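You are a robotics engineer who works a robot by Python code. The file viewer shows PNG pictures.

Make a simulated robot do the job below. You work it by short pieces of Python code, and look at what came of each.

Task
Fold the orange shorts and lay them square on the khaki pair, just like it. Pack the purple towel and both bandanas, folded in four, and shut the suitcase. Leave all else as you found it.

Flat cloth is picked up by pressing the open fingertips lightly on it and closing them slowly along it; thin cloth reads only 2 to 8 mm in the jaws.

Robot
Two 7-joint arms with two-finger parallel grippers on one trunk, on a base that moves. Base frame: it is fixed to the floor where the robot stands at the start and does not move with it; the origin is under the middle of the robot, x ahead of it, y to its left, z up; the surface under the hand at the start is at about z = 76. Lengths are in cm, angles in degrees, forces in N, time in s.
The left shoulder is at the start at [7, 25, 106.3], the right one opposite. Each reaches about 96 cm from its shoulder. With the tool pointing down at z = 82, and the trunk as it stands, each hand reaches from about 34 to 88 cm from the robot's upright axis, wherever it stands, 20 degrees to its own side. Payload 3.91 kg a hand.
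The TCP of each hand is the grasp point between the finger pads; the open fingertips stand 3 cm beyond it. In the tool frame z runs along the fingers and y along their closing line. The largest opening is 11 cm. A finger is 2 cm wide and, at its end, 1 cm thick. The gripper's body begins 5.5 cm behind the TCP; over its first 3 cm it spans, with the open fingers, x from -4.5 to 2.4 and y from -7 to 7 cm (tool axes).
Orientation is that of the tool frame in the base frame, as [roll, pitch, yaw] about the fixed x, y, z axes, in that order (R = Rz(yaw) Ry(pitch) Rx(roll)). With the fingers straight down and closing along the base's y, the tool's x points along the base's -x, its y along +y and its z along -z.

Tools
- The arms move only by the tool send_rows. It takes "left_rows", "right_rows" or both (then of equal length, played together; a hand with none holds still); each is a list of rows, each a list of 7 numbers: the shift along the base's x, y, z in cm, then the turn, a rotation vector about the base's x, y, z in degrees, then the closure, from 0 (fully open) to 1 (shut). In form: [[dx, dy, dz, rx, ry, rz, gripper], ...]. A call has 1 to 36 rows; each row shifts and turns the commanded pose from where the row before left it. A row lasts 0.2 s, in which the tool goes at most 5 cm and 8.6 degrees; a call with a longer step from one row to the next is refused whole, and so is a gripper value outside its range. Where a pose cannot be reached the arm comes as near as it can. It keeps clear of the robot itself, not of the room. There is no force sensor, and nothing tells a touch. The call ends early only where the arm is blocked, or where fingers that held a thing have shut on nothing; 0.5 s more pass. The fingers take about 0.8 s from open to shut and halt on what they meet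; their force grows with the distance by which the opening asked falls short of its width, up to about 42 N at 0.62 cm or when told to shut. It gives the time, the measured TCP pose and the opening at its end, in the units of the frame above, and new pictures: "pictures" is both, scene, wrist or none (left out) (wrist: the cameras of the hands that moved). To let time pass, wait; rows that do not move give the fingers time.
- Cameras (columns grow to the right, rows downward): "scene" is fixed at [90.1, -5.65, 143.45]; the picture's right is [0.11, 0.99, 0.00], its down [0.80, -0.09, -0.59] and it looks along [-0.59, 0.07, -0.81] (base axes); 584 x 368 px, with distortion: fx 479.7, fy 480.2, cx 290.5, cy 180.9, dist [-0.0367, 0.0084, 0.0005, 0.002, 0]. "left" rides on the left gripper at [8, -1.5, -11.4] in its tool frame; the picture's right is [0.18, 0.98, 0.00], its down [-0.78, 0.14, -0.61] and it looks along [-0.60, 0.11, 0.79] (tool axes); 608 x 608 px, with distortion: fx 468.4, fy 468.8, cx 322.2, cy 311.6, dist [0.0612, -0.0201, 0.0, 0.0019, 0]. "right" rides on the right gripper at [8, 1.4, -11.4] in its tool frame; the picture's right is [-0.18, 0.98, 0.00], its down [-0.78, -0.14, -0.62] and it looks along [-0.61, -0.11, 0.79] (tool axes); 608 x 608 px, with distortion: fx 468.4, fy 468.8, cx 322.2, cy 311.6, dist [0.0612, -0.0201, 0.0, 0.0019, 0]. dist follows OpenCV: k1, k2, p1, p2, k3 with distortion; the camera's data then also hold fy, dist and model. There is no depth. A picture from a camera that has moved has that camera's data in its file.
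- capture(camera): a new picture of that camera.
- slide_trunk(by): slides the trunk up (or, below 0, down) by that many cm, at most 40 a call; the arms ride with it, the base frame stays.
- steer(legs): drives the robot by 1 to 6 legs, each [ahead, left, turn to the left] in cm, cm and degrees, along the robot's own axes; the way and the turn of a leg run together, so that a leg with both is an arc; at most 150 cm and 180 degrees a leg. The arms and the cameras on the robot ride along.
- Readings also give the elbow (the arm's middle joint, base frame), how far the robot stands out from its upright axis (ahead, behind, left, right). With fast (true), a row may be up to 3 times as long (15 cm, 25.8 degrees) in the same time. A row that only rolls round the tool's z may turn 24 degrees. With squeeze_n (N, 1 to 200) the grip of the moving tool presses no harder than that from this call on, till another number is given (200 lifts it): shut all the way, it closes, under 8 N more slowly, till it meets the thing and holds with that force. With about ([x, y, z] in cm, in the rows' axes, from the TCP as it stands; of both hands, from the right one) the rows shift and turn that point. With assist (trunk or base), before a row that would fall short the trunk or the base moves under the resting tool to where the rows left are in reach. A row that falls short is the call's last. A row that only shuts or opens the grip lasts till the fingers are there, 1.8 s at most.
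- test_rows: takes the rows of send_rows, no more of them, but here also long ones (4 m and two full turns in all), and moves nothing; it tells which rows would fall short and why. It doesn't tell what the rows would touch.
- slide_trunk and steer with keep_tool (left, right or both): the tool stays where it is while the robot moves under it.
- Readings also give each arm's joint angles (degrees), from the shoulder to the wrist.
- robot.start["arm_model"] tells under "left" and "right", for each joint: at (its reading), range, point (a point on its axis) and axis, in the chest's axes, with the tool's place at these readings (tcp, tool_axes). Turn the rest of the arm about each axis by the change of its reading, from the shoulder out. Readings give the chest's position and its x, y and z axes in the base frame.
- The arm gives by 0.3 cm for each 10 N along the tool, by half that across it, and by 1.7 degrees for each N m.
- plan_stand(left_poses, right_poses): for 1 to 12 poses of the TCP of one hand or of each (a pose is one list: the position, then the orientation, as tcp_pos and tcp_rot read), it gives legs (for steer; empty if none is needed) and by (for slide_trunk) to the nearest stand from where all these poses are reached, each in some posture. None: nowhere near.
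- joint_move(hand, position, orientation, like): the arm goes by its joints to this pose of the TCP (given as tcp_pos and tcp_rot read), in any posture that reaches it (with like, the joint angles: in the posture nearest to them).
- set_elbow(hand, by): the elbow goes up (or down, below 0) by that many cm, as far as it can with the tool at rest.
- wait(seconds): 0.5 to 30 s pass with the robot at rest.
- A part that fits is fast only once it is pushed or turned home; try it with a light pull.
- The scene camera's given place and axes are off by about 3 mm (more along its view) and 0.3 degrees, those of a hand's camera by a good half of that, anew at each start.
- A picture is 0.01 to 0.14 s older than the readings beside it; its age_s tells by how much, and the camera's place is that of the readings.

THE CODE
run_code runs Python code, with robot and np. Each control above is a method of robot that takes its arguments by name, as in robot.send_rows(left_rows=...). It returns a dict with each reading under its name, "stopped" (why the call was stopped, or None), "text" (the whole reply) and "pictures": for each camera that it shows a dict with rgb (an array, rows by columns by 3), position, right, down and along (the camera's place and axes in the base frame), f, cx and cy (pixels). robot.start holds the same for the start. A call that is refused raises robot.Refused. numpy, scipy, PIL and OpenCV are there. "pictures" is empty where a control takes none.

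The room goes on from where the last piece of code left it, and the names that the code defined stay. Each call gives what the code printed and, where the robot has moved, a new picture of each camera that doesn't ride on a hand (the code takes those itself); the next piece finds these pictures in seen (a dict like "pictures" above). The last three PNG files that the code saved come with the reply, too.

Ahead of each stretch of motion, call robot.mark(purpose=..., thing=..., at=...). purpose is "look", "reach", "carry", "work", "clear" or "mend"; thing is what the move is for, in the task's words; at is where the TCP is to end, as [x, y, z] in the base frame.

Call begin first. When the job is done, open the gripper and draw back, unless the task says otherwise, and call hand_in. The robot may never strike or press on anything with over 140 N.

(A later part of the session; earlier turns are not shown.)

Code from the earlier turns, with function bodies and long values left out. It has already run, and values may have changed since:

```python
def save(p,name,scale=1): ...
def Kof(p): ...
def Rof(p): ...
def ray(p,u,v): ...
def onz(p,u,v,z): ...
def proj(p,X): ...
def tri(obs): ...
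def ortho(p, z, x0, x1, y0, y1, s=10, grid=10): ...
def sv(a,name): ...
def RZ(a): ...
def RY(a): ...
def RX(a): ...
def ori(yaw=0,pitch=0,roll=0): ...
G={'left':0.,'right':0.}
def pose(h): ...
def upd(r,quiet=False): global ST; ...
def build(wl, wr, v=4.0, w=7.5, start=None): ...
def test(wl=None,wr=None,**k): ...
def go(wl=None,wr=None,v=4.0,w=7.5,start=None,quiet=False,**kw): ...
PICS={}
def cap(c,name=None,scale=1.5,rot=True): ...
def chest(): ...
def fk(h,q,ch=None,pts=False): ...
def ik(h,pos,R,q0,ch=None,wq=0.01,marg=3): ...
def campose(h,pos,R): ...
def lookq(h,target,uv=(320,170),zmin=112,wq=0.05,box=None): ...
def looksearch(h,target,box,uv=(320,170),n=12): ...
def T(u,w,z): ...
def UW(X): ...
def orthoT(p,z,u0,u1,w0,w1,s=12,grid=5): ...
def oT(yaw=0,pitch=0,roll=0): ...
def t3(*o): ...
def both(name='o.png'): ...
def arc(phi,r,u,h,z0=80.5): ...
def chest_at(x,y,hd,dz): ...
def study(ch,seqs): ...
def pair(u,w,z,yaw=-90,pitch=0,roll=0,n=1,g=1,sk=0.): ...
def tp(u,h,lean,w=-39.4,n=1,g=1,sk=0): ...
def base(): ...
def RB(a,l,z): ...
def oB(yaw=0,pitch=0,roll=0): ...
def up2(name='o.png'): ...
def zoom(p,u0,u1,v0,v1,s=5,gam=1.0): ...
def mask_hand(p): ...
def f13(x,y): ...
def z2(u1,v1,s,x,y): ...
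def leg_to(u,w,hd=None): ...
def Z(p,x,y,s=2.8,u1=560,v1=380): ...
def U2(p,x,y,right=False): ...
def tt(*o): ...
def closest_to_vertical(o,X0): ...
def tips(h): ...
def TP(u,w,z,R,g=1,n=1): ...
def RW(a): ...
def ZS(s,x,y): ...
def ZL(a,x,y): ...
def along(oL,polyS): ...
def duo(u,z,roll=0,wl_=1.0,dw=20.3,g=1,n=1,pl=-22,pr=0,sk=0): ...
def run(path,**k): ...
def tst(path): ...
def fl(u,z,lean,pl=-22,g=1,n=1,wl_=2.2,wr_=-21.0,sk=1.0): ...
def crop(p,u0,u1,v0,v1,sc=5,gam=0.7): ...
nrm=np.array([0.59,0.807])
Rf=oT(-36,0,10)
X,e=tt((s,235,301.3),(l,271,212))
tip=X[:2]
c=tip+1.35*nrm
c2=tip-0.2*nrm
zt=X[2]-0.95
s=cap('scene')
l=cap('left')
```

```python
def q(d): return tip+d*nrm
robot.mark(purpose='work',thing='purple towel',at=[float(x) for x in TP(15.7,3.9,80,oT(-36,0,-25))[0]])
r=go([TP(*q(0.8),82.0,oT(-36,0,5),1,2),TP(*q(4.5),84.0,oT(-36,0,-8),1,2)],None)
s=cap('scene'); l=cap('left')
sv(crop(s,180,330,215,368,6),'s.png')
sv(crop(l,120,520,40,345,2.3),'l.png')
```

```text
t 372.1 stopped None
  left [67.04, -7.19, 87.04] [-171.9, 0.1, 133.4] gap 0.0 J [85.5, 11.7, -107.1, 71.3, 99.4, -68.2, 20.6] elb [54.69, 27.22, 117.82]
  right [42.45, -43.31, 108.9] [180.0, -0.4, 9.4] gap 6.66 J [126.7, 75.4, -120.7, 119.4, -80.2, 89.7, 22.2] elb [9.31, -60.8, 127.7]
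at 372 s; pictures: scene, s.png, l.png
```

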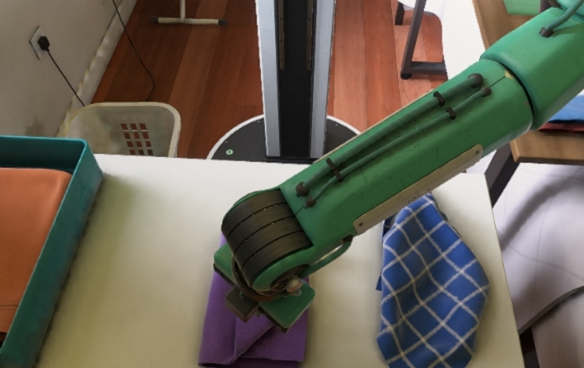

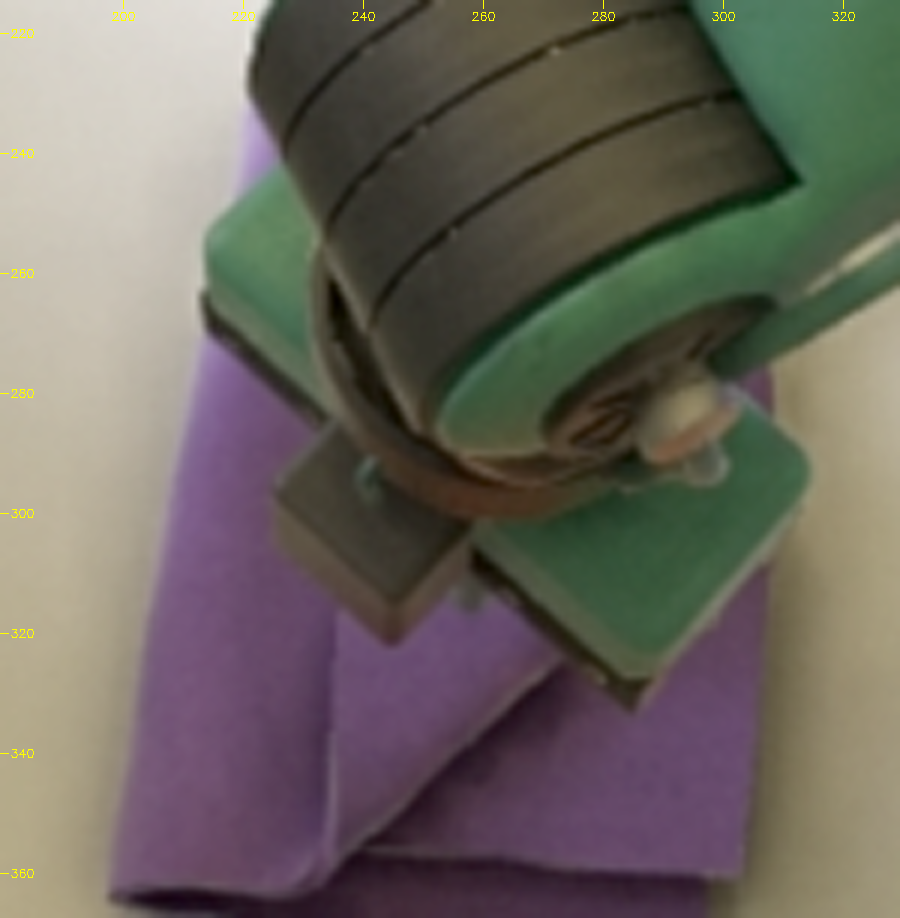

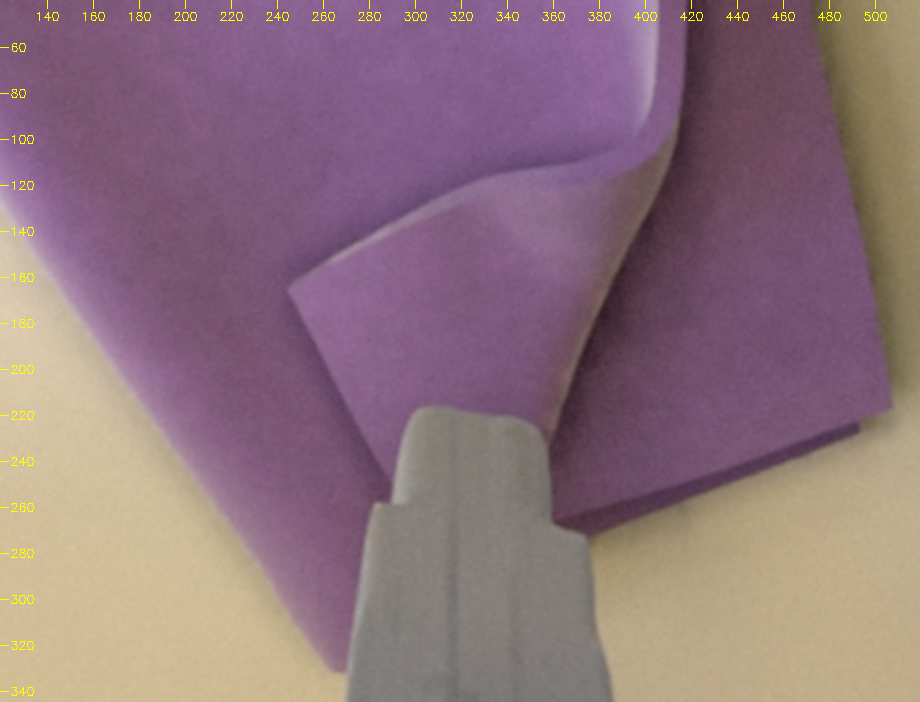

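```python
def scoop(d,z,roll=40,gap=5.0,n=1):
    a=np.radians(roll); p=q(d+gap/2*np.cos(a)); return TP(p[0],p[1],z+gap/2*np.sin(a),oT(-36,0,roll),1-gap/11,n)
path=[scoop(-1.8,81.0),scoop(-1.0,78.9,n=2),scoop(3.0,78.9,n=4)]
r=test(path,None)
if 'short' not in r['text']:
    robot.mark(purpose='mend',thing='purple towel',at=[float(x) for x in path[-1][0]])
    r=go(path,None)
    s=cap('scene'); l=cap('left')
    sv(crop(s,180,330,215,368,6),'s.png')
    sv(crop(l,120,520,40,345,2.3),'l.png')
```

```text
13 rows: every row is in reach
t 375.2 stopped None
  left [65.46, -8.48, 82.79] [139.8, 0.1, 133.4] gap 5.01 J [84.7, -6.7, -122.4, 70.1, 66.3, -87.1, 49.5] elb [52.4, 14.78, 116.8]
  right [42.45, -43.32, 108.91] [180.0, -0.4, 9.4] gap 6.66 J [126.6, 75.3, -120.6, 119.4, -80.3, 89.7, 22.3] elb [9.4, -60.81, 127.79]
at 375 s; pictures: scene, s.png, l.png
```

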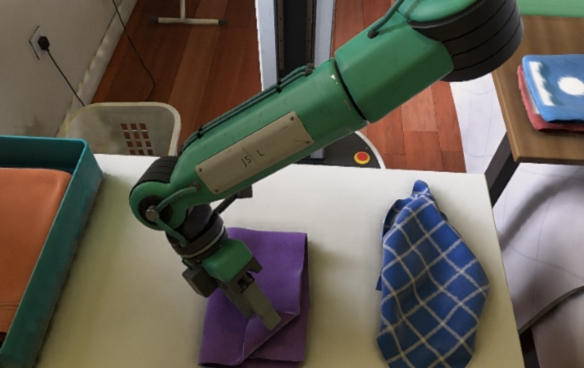

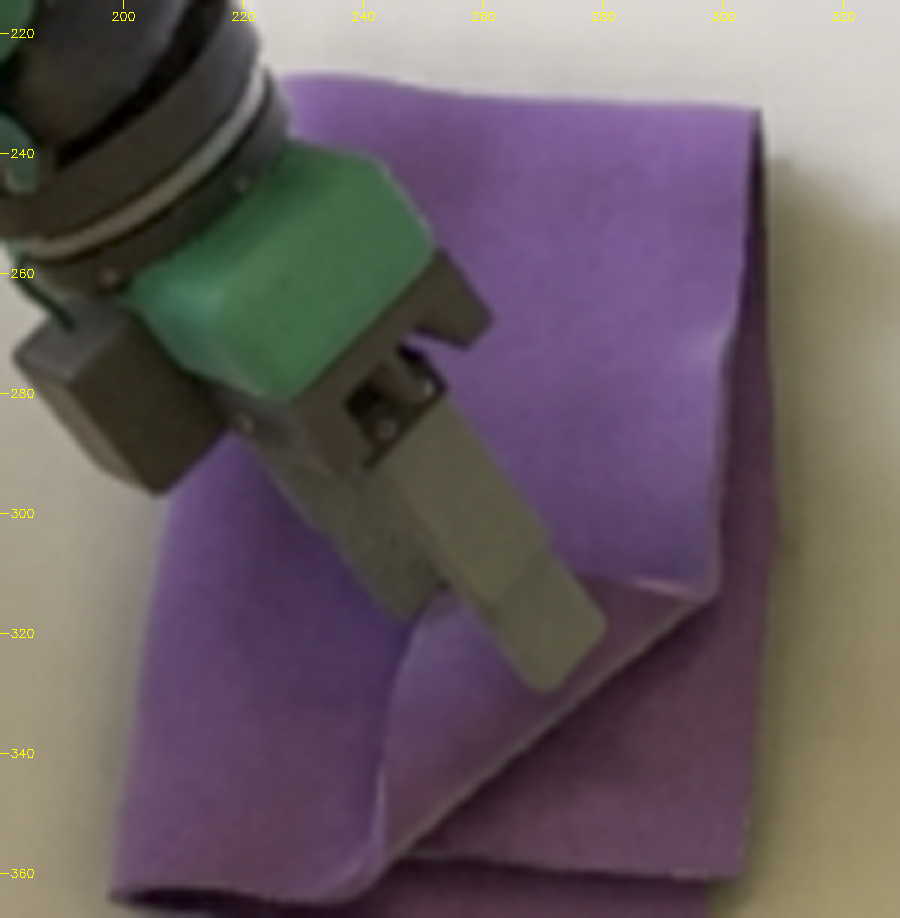

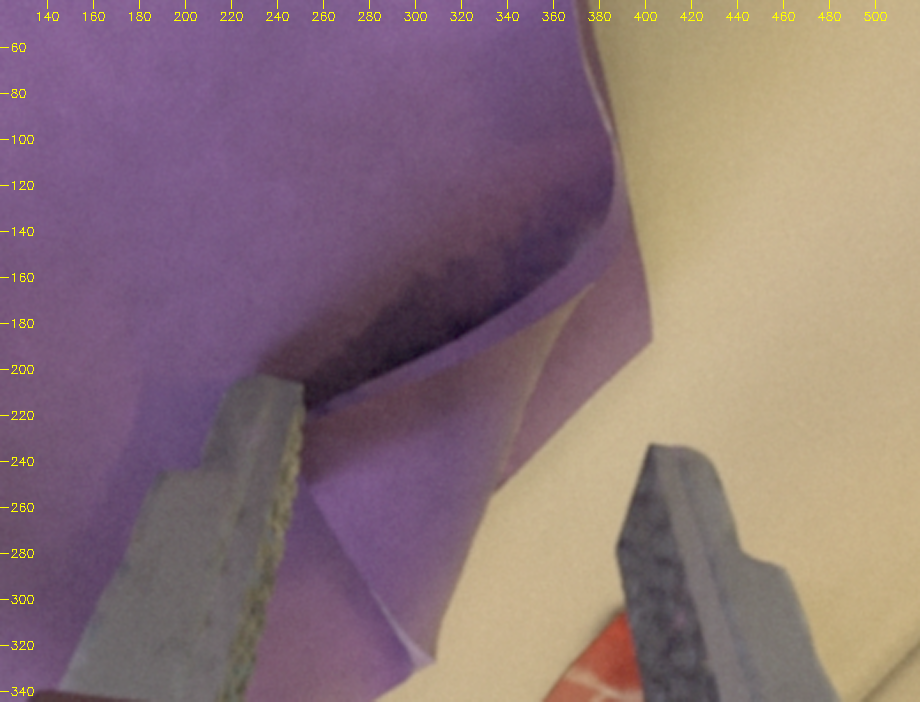

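```python
path=[scoop(5.5,79.3,42,6,2),scoop(8.5,80.2,45,7,3)]
robot.mark(purpose='mend',thing='purple towel',at=[float(x) for x in path[-1][0]])
r=go(path,None)
s=cap('scene'); l=cap('left')
sv(crop(s,180,330,215,368,6),'s.png')
sv(crop(l,120,520,40,345,2.3),'l.png')
```

```text
t 376.6 stopped None
  left [69.9, -4.53, 84.75] [135.1, 0.2, 133.6] gap 6.99 J [87.4, -3.5, -124.8, 70.2, 64.7, -86.9, 47.1] elb [53.2, 16.99, 118.5]
  right [42.45, -43.32, 108.91] [180.0, -0.4, 9.4] gap 6.66 J [126.6, 75.3, -120.5, 119.4, -80.2, 89.8, 22.3] elb [9.38, -60.8, 127.71]
at 377 s; pictures: scene, s.png, l.png
```

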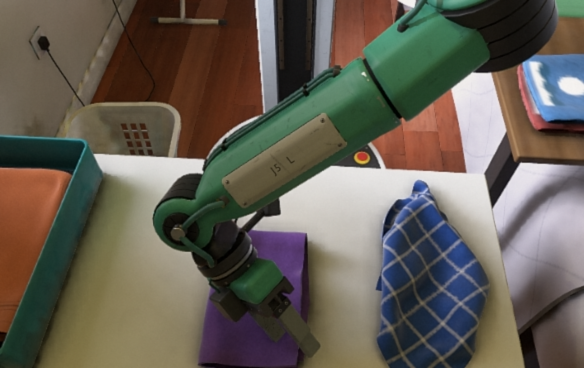

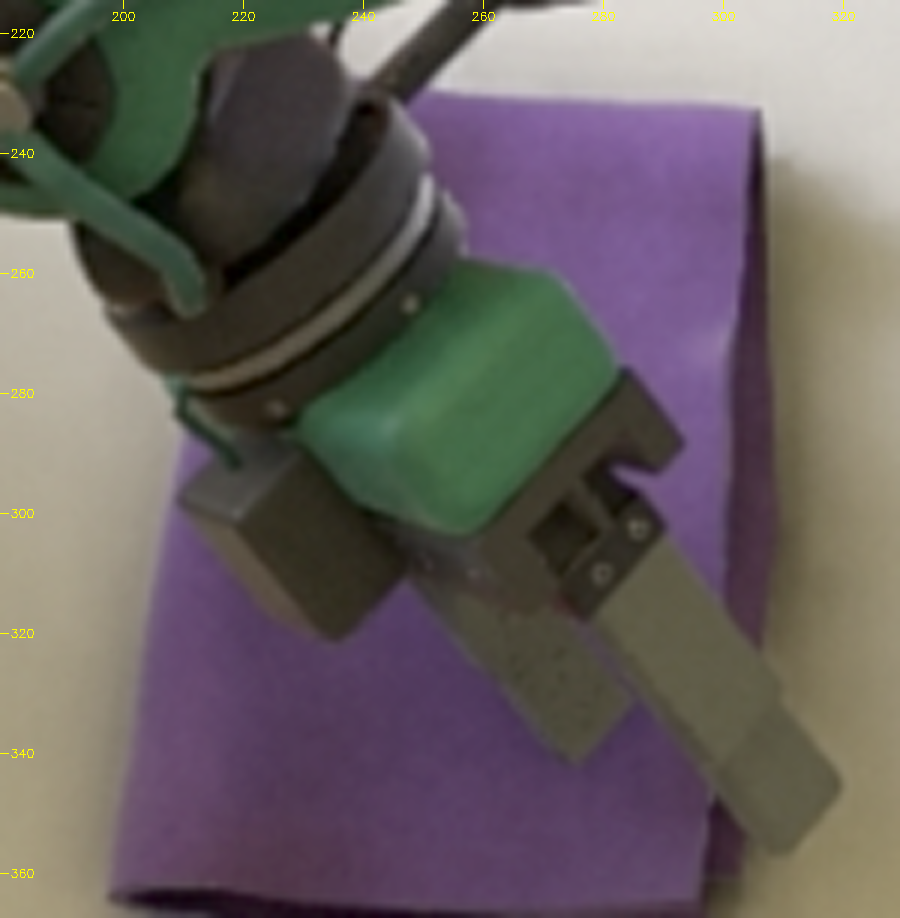

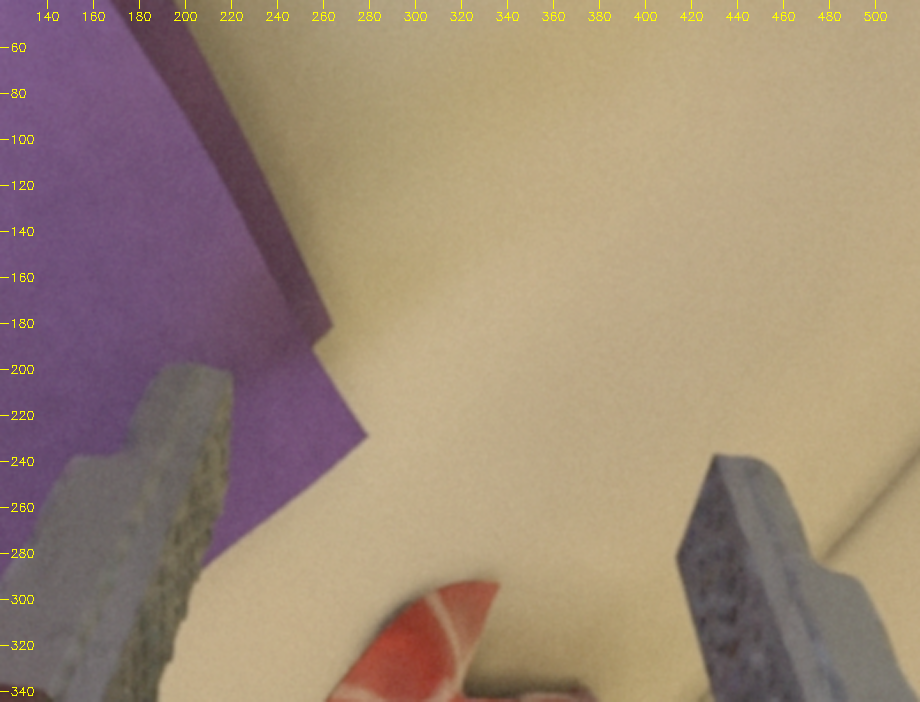

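```python
b=cap('right')
sv(b['rgb'],'r.png')
sv(orthoT(b,77,-20,25,-92,-30,14,5),'o.png')
```

```text
at 377 s; pictures: r.png, o.png
```

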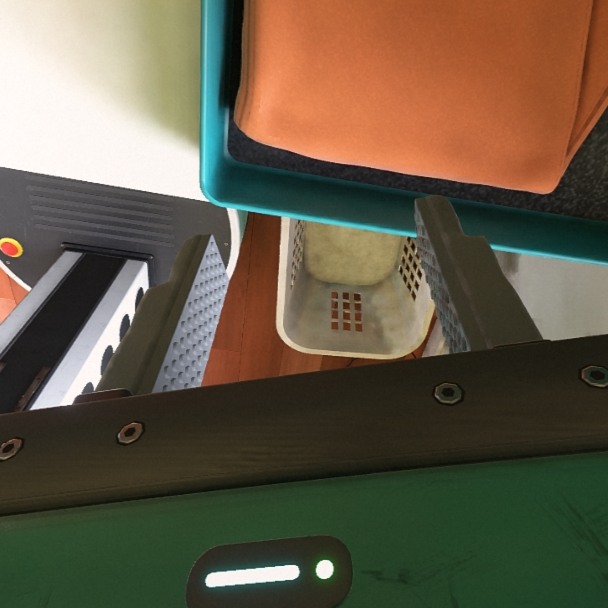

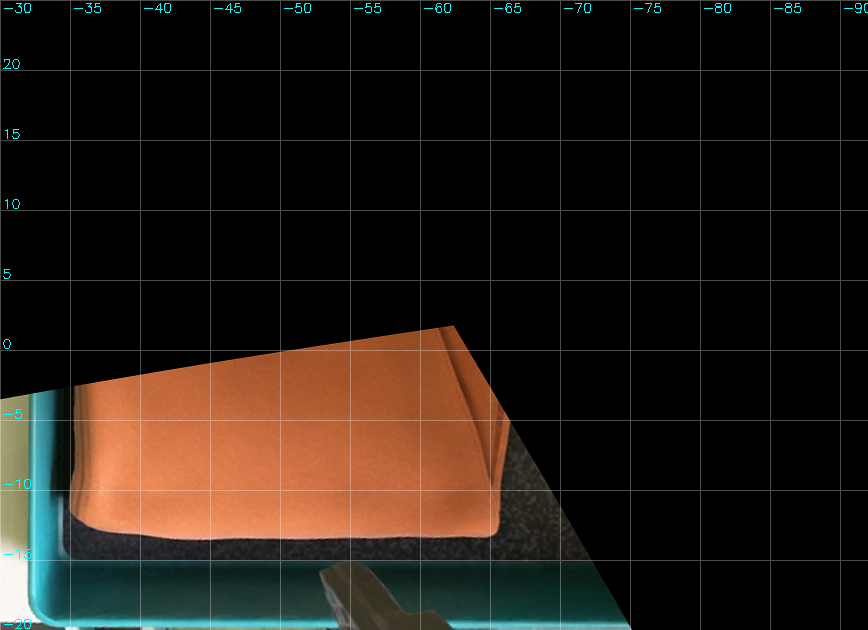

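```python
pl=[TP(16,7,88,oT(-28,0,30),0.45),TP(12,22,100,oT(0,0,0),0.55),(None,None,None)]
pr=[TP(-3,-34,102,oT(-165),0.42),TP(5,-10,92,oT(-177),0.45),TP(7,-3,84,oT(-180),0.45)]
r=test(pl,pr)
if 'short' not in r['text']:
    robot.mark(purpose='reach',thing='purple towel',at=[float(x) for x in pr[-1][0]])
    r=go(pl,pr)
    s=cap('scene'); l=cap('left'); b=cap('right')
    sv(np.hstack([l['rgb'],b['rgb']]),'o.png')
    sv(np.hstack([orthoT(b,79,-10,25,-16,10,16,5),orthoT(s,79,-10,25,-16,10,16,5)]),'o2.png')
```

```text
13 rows: every row is in reach
t 380.4 stopped None
  left [71.83, 16.37, 103.01] [179.9, -0.3, 169.6] gap 5.1 J [99.2, 40.2, -102.4, 89.1, 97.1, -83.8, 47.3] elb [49.99, 46.4, 126.19]
  right [62.36, -7.4, 86.92] [179.9, 0.4, -10.3] gap 6.06 J [93.8, 12.2, -119.0, 84.8, -82.8, 62.4, 70.1] elb [43.81, -34.8, 123.2]
at 380 s; pictures: scene, o.png, o2.png
```

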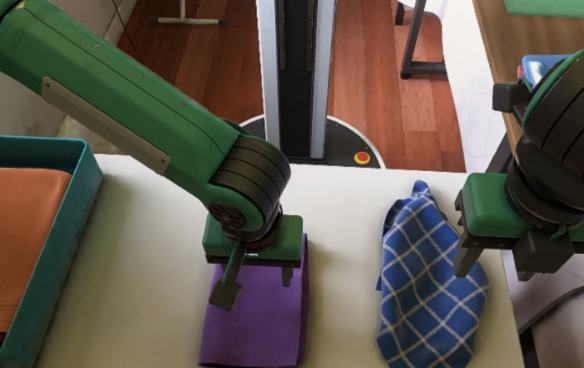

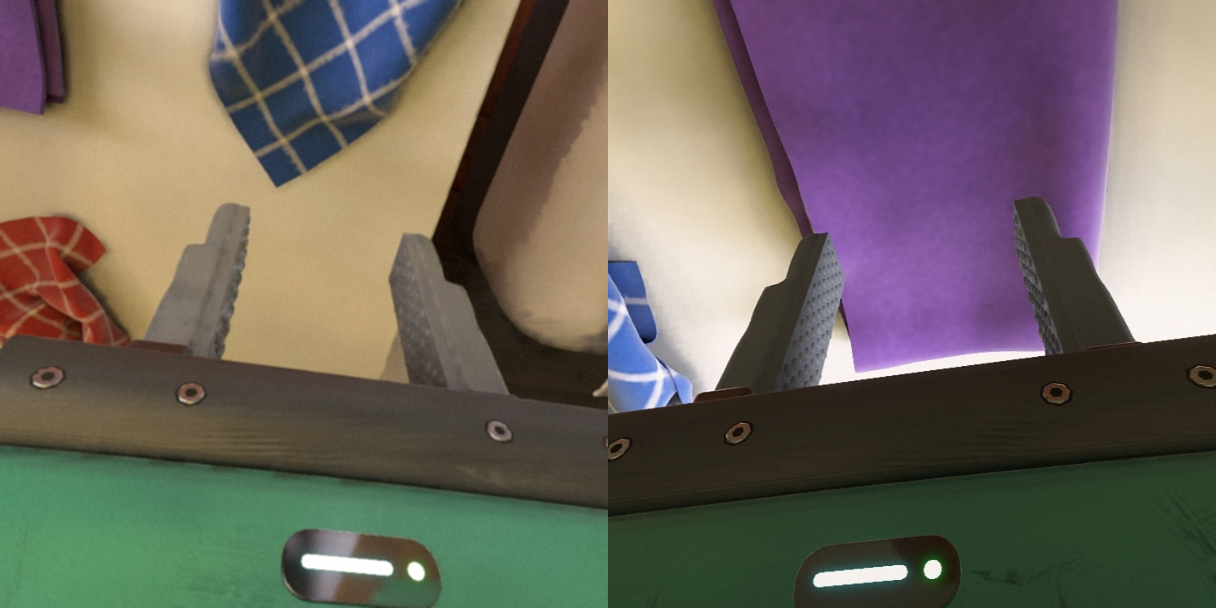

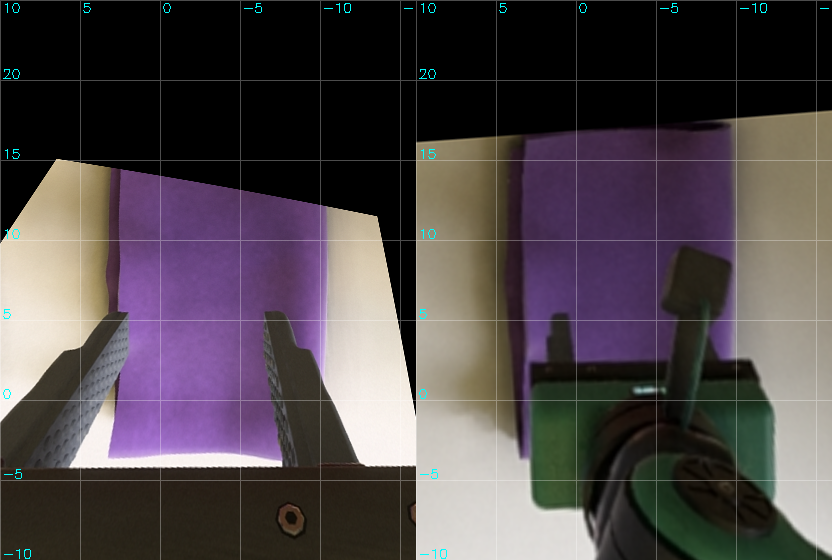

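```python
R=oT(-180)
robot.mark(purpose='reach',thing='purple towel',at=[float(x) for x in TP(6.6,-3.6,76.6,R)[0]])
r=go(None,[TP(6.6,-3.6,80.5,R,0.37,2),TP(6.6,-3.6,76.6,R,0.37,3)])
b0=cap('right')
r=go(None,[TP(6.6,-3.6,76.7,R,0.8,7),(None,None,1.0,3)])
s=cap('scene'); b=cap('right')
sv(np.hstack([b0['rgb'],b['rgb']]),'o.png')
sv(crop(s,180,330,215,368,6),'s.png')
```

```text
t 381.9 stopped None
  left [71.77, 16.33, 103.04] [179.9, -0.2, 169.6] gap 5.1 J [99.1, 40.1, -102.5, 89.0, 97.0, -83.8, 47.3] elb [50.1, 46.3, 126.09]
  right [61.83, -7.96, 80.13] [179.8, -0.4, -10.3] gap 6.96 J [87.8, 11.0, -121.8, 81.3, -87.8, 57.8, 70.7] elb [44.0, -34.09, 118.91]
t 384.5 stopped None
  left [71.78, 16.35, 103.03] [179.9, -0.2, 169.5] gap 5.1 J [99.1, 40.1, -102.5, 88.9, 97.1, -83.8, 47.2] elb [50.1, 46.3, 126.09]
  right [62.0, -7.85, 80.1] [-179.6, -0.4, -11.1] gap 1.56 J [87.5, 11.1, -121.4, 81.0, -87.7, 57.5, 71.0] elb [43.99, -34.18, 118.81]
at 385 s; pictures: scene, o.png, s.png
```

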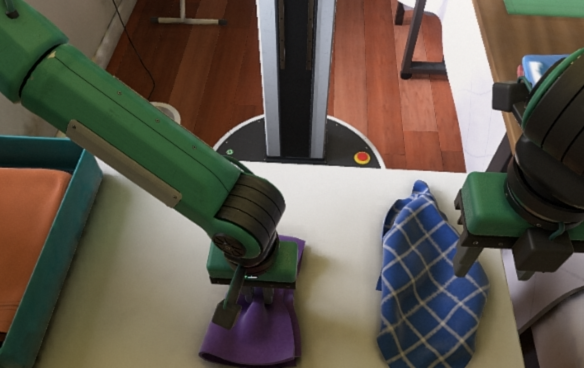

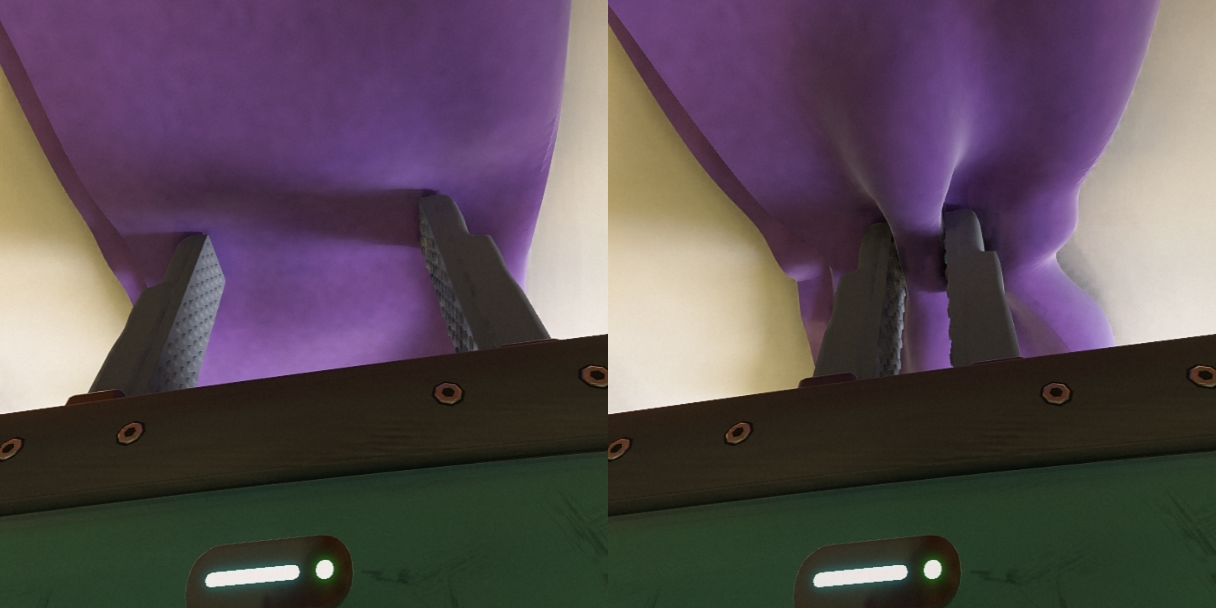

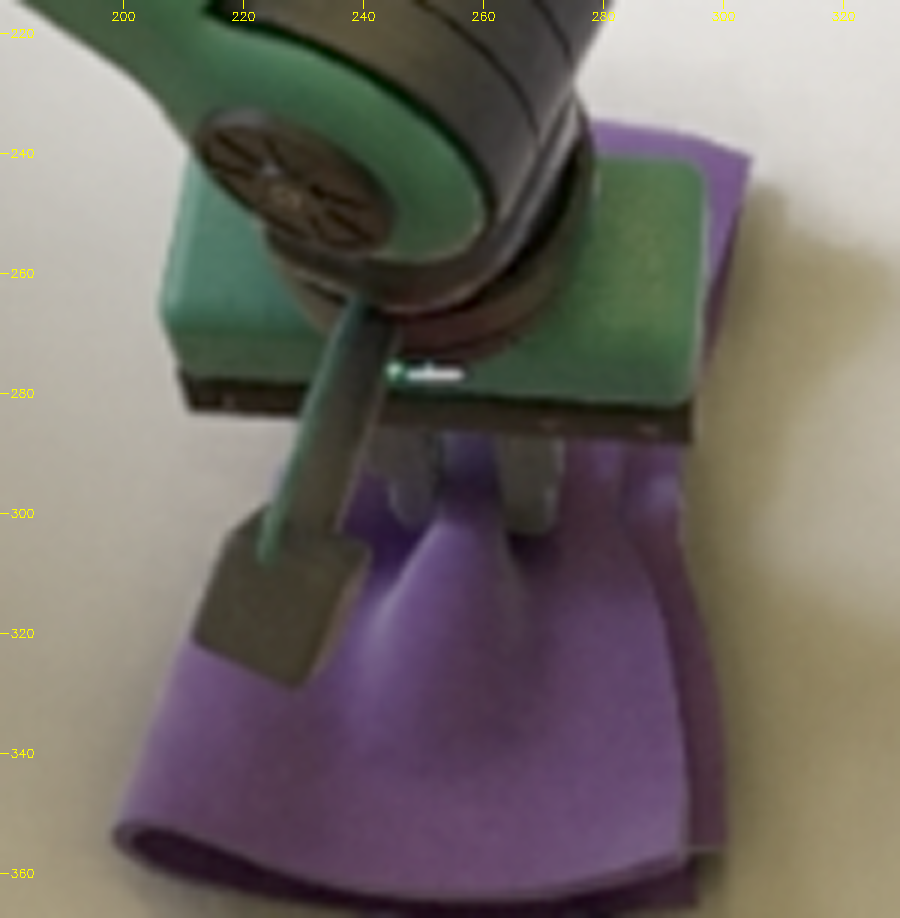

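```python
robot.mark(purpose='carry',thing='purple towel',at=[float(x) for x in TP(10.5,-74,78,oT(-90))[0]])
r=go(None,[TP(6.6,-3.6,80,R,1,2),TP(6.0,-7,88,oT(-175),1,3)])
s=cap('scene'); b=cap('right')
sv(b['rgb'],'o.png')
sv(crop(s,130,330,180,368,5),'s.png')
```

```text
t 386.0 stopped None
  left [71.82, 16.28, 103.06] [179.9, -0.3, 169.6] gap 5.1 J [99.2, 40.2, -102.4, 89.1, 97.1, -83.9, 47.4] elb [50.1, 46.41, 126.21]
  right [60.49, -11.31, 90.2] [180.0, 0.4, -5.7] gap 1.5 J [97.7, 18.8, -118.8, 92.3, -82.8, 63.7, 65.6] elb [41.81, -39.13, 125.7]
at 386 s; pictures: scene, o.png, s.png
```

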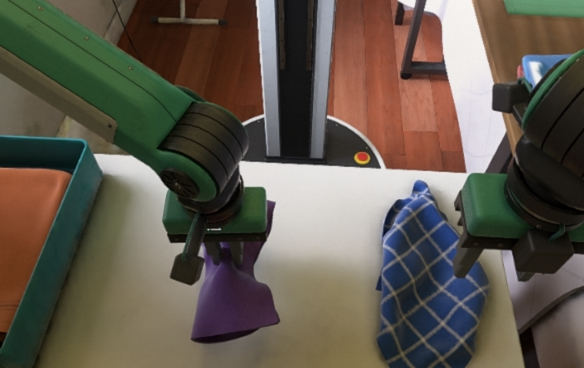

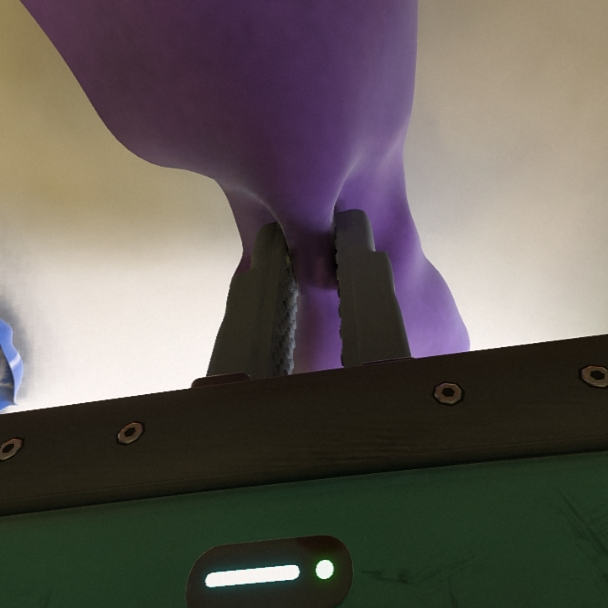

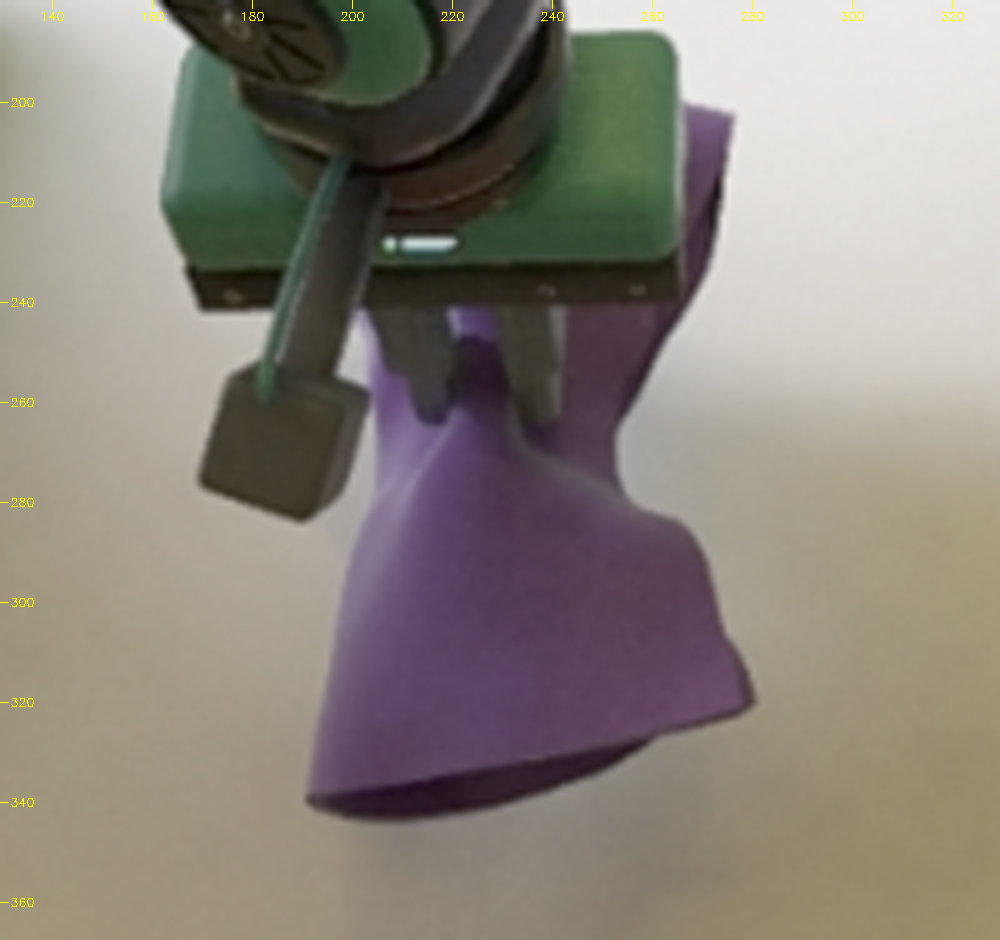

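```python
pr=[TP(4,-24,97,oT(-155)),TP(5,-55,98,oT(-112)),TP(9,-71,94,oT(-92)),TP(10,-73.5,89,oT(-90))]
r=test(None,pr+[TP(10,-73.5,78,oT(-90))])
if 'short' not in r['text']:
    r=go(None,pr)
    b=cap('right')
    sv(b['rgb'],'r.png')
    sv(orthoT(b,77,-10,25,-92,-55,20,5),'o.png')
```

```text
23 rows: every row is in reach
t 393.3 stopped None
  left [71.76, 16.15, 103.05] [179.8, -0.3, 169.6] gap 5.1 J [99.2, 40.2, -102.4, 89.1, 97.1, -83.8, 47.3] elb [50.1, 46.41, 126.21]
  right [52.47, -77.27, 91.89] [179.9, 0.0, 80.0] gap 1.29 J [92.7, 59.4, -119.3, 44.0, -68.9, 72.4, -109.0] elb [21.8, -58.18, 121.6]
at 393 s; pictures: scene, r.png, o.png
```

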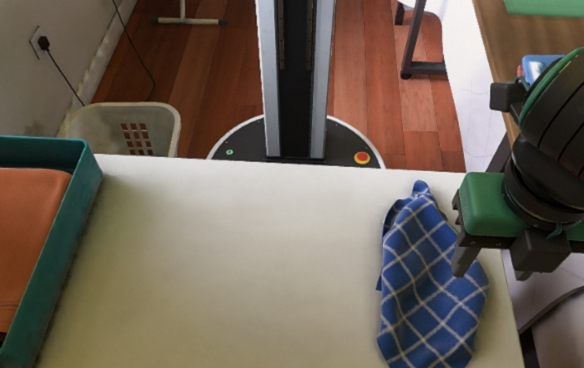

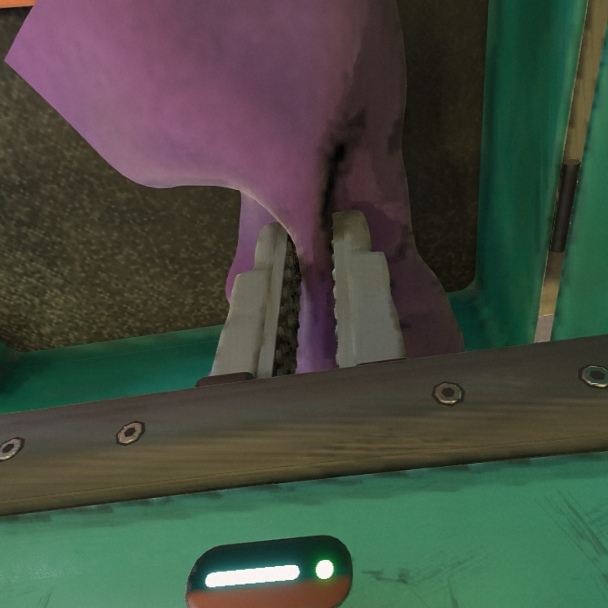

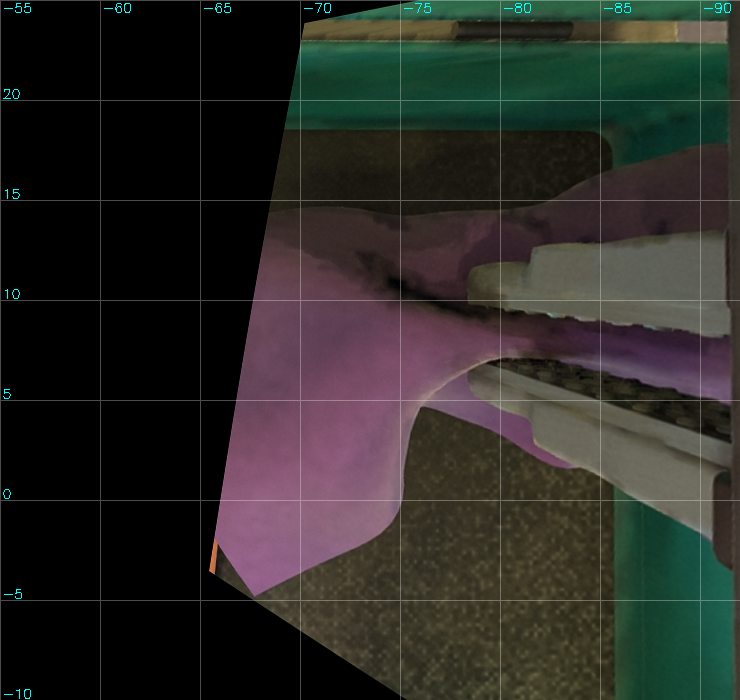

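```python
R=oT(-90)
r=go(None,[TP(9.6,-74.0,84.5,R,1,2),TP(10.6,-74.5,80.5,R,1,3)])
b0=cap('right')
r=go(None,[TP(10.8,-74.6,78.3,R,1,2)])
b=cap('right')
sv(np.hstack([b0['rgb'],b['rgb']]),'o.png')
print(UW(tips('right')))
```

```text
t 395.4 stopped None
  left [71.77, 16.14, 103.04] [179.8, -0.3, 169.5] gap 5.1 J [99.2, 40.2, -102.4, 89.1, 97.0, -83.8, 47.4] elb [50.1, 46.41, 126.21]
  right [52.77, -78.34, 83.46] [179.9, -0.1, 79.5] gap 1.29 J [78.8, 52.1, -114.9, 28.7, -62.4, 68.0, -116.9] elb [25.79, -55.7, 115.71]
t 396.4 stopped None
  left [71.75, 16.35, 103.05] [179.9, -0.2, 169.6] gap 5.1 J [99.1, 40.1, -102.5, 88.9, 97.0, -83.8, 47.3] elb [50.09, 46.29, 126.1]
  right [53.21, -78.53, 82.0] [-179.8, 0.1, 79.5] gap 1.29 J [74.3, 47.0, -112.8, 18.0, -59.9, 69.7, -121.8] elb [28.19, -53.6, 113.09]
[ 10.97 -74.58  79.  ]
at 397 s; pictures: scene, o.png
```

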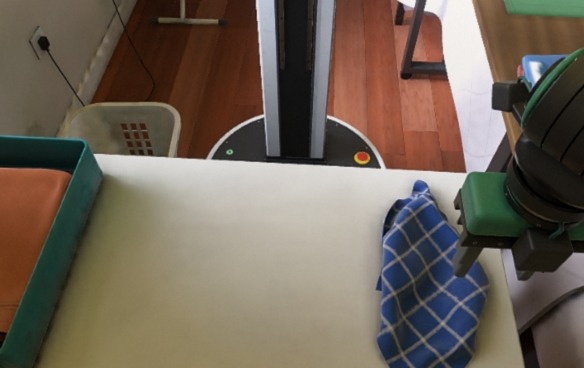

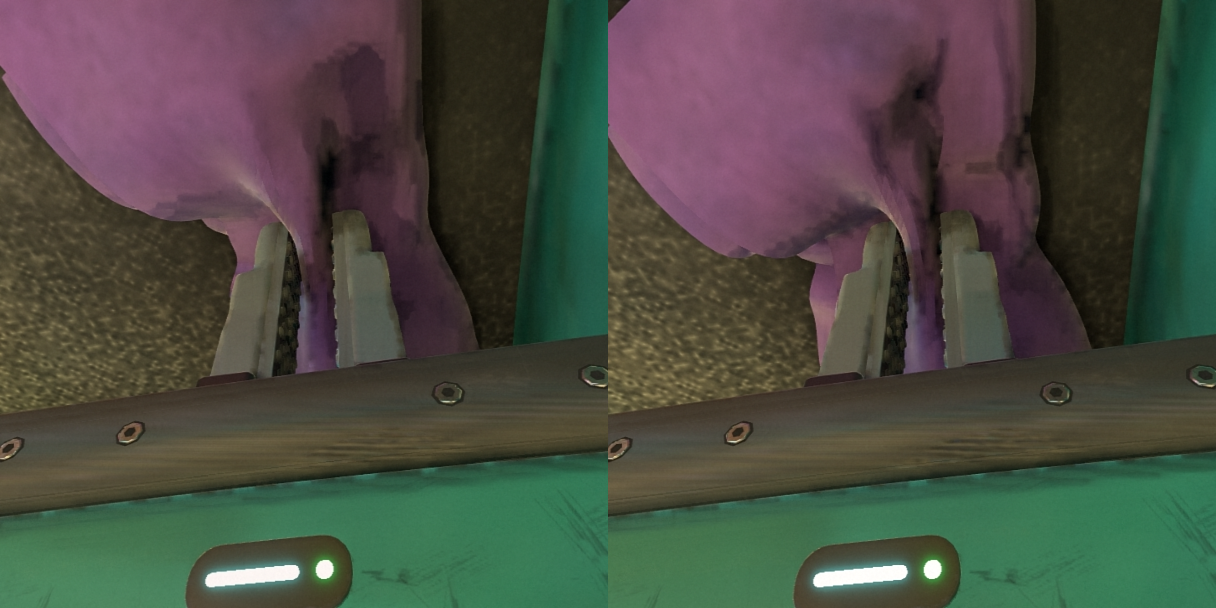

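```python
robot.mark(purpose='clear',thing='purple towel',at=[float(x) for x in TP(6,-70,95,R)[0]])
p0=pose('right')[0]
r=go(None,[(p0+[0,0,0.2],R,0.3,8)])
b0=cap('right')
r=go(None,[TP(10.5,-74.5,84,R,0.3,2),TP(8,-73,94,R,0.3,3)])
b=cap('right')
sv(np.hstack([b0['rgb'],b['rgb']]),'o.png')
sv(orthoT(b,79,-10,25,-92,-55,20,5),'o2.png')
```

```text
t 399.7 stopped None
  left [71.76, 16.13, 103.07] [179.8, -0.3, 169.6] gap 5.1 J [99.2, 40.2, -102.4, 89.1, 97.1, -83.8, 47.4] elb [50.1, 46.41, 126.21]
  right [53.01, -78.55, 81.59] [179.7, 0.0, 79.6] gap 7.68 J [75.0, 48.9, -113.1, 22.0, -60.6, 68.1, -120.2] elb [27.19, -54.39, 113.6]
t 401.2 stopped None
  left [71.76, 16.15, 103.08] [179.8, -0.3, 169.6] gap 5.1 J [99.2, 40.1, -102.4, 89.0, 97.1, -83.9, 47.3] elb [50.09, 46.32, 126.11]
  right [50.47, -76.36, 97.04] [-179.8, 0.1, 79.6] gap 7.68 J [101.5, 65.0, -120.5, 53.8, -74.1, 76.9, -103.9] elb [18.01, -59.51, 124.18]
at 401 s; pictures: scene, o.png, o2.png
```

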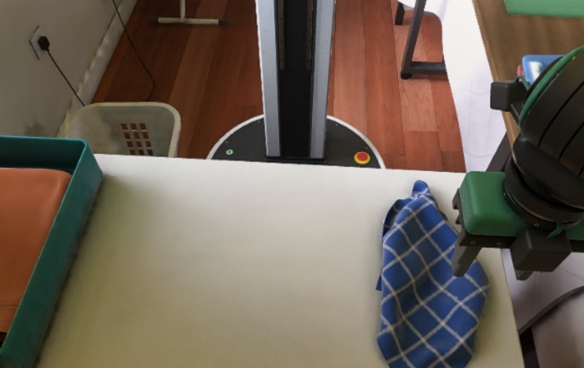

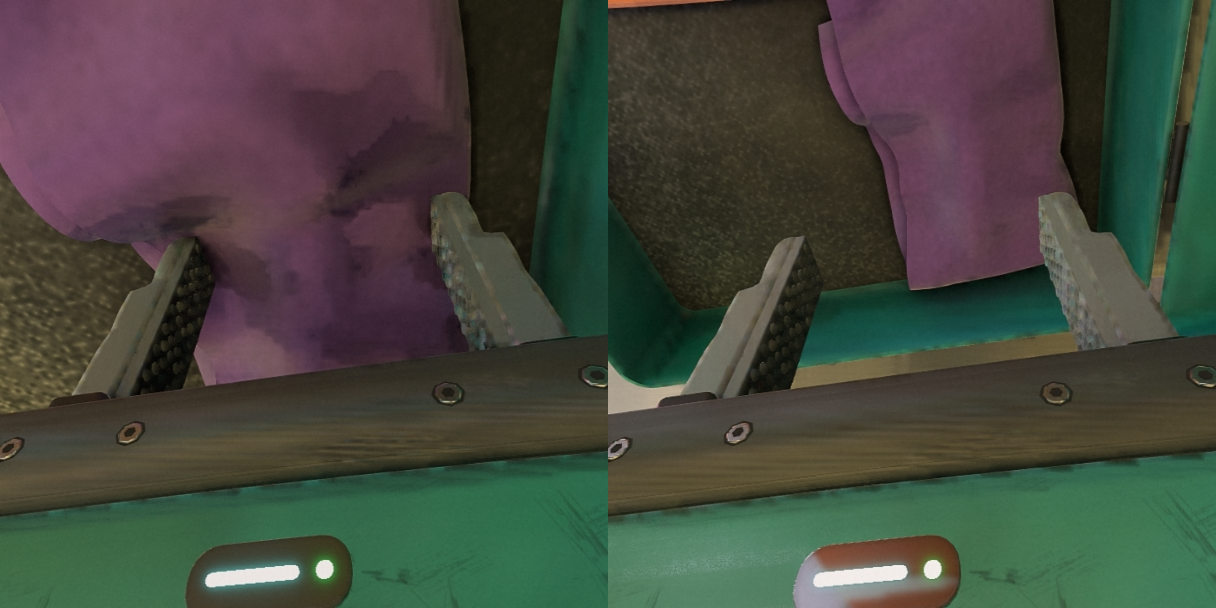

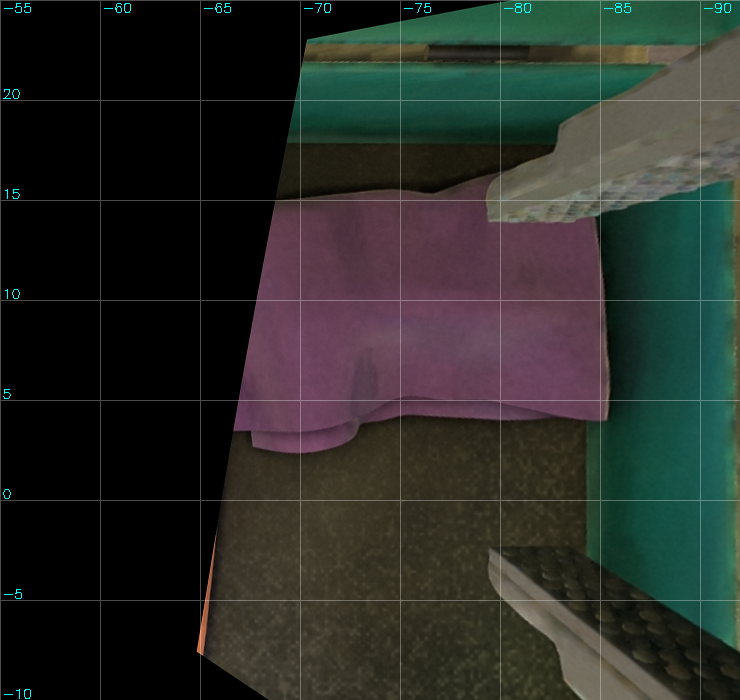

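```python
b=cap('right'); PICS['tw1']=b
sv(crop(b,180,520,0,320,3,0.6),'o.png')
print(UW(tips('right')),UW(tips('left')),G)
```

```text
[  7.88 -72.95  94.04] [ 11.95  21.91 100.08] {'left': 0.55, 'right': 0.3}
at 401 s; pictures: o.png
```

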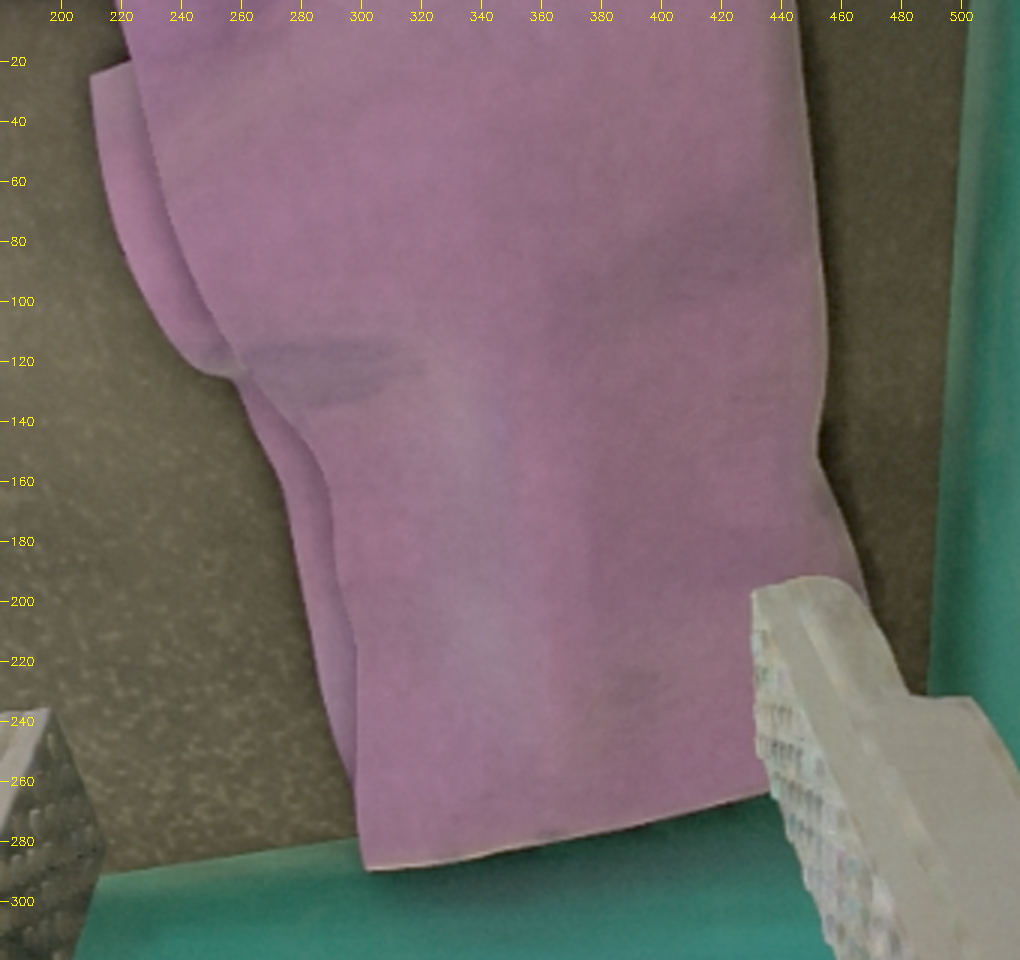

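```python
print([j['range'] for j in robot.start['arm_model']['right']['joints']] if 'joints' in robot.start['arm_model']['right'] else robot.start['arm_model']['right'])
Rv=RW(-42)*oT(-80)
pr=[TP(-6,-68,94,Rv,0.4)]
r=test(None,pr)
if 'short' not in r['text']:
    robot.mark(purpose='clear',thing='purple towel',at=[float(x) for x in pr[-1][0]])
    r=go(None,pr)
    b=cap('right'); PICS['tw2']=b
    sv(crop(b,0,608,0,400,1.8,0.65),'o.png')
```

```text
{'at': [85.44, 55.46, -78.49, 127.43, -87.26, 98.07, -107.9], 'range': [[-66.0, 170.0], [-23.0, 147.0], [-147.0, 147.0], [2.0, 144.0], [-164.0, 164.0], [-115.0, 115.0], [-172.0, 172.0]], 'point': [[6.59, -17.4, 0.07], [6.59, -24.96, 0.07], [13.38, -34.84, -0.44], [30.85, -56.8, -1.36], [36.38, -46.28, 0.34], [44.12, -22.58, 3.75], [44.12, -22.61, -1.75]], 'axis': [[0.0, -1.0, 0.0004], [-0.0756, -0.0004, -0.9971], [0.5654, -0.8237, -0.0425], [-0.0899, -0.1128, 0.9895], [0.3075, 0.9419, 0.1353], [-0.9505, 0.3107, -0.0026], [0.0008, -0.0057, -1.0]], 'slides': [False, False, False, False, False, False, False], 'tcp': [44.13, -22.69, -15.25], 'tool_axes': [[-1.0, 0.0035, -0.0008], [0.0035, 1.0, -0.0057], [0.0008, -0.0057, -1.0]]}
6 rows: every row is in reach
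t 402.9 stopped None
  left [71.75, 16.21, 103.13] [179.8, -0.2, 169.6] gap 5.1 J [99.1, 40.0, -102.4, 88.6, 97.1, -83.8, 47.1] elb [50.08, 46.2, 126.11]
  right [35.75, -68.51, 96.28] [138.4, 6.4, 86.6] gap 6.6 J [111.2, 112.0, -120.1, 107.1, -98.9, 40.5, -102.1] elb [-12.39, -56.4, 115.69]
at 403 s; pictures: scene, o.png
```

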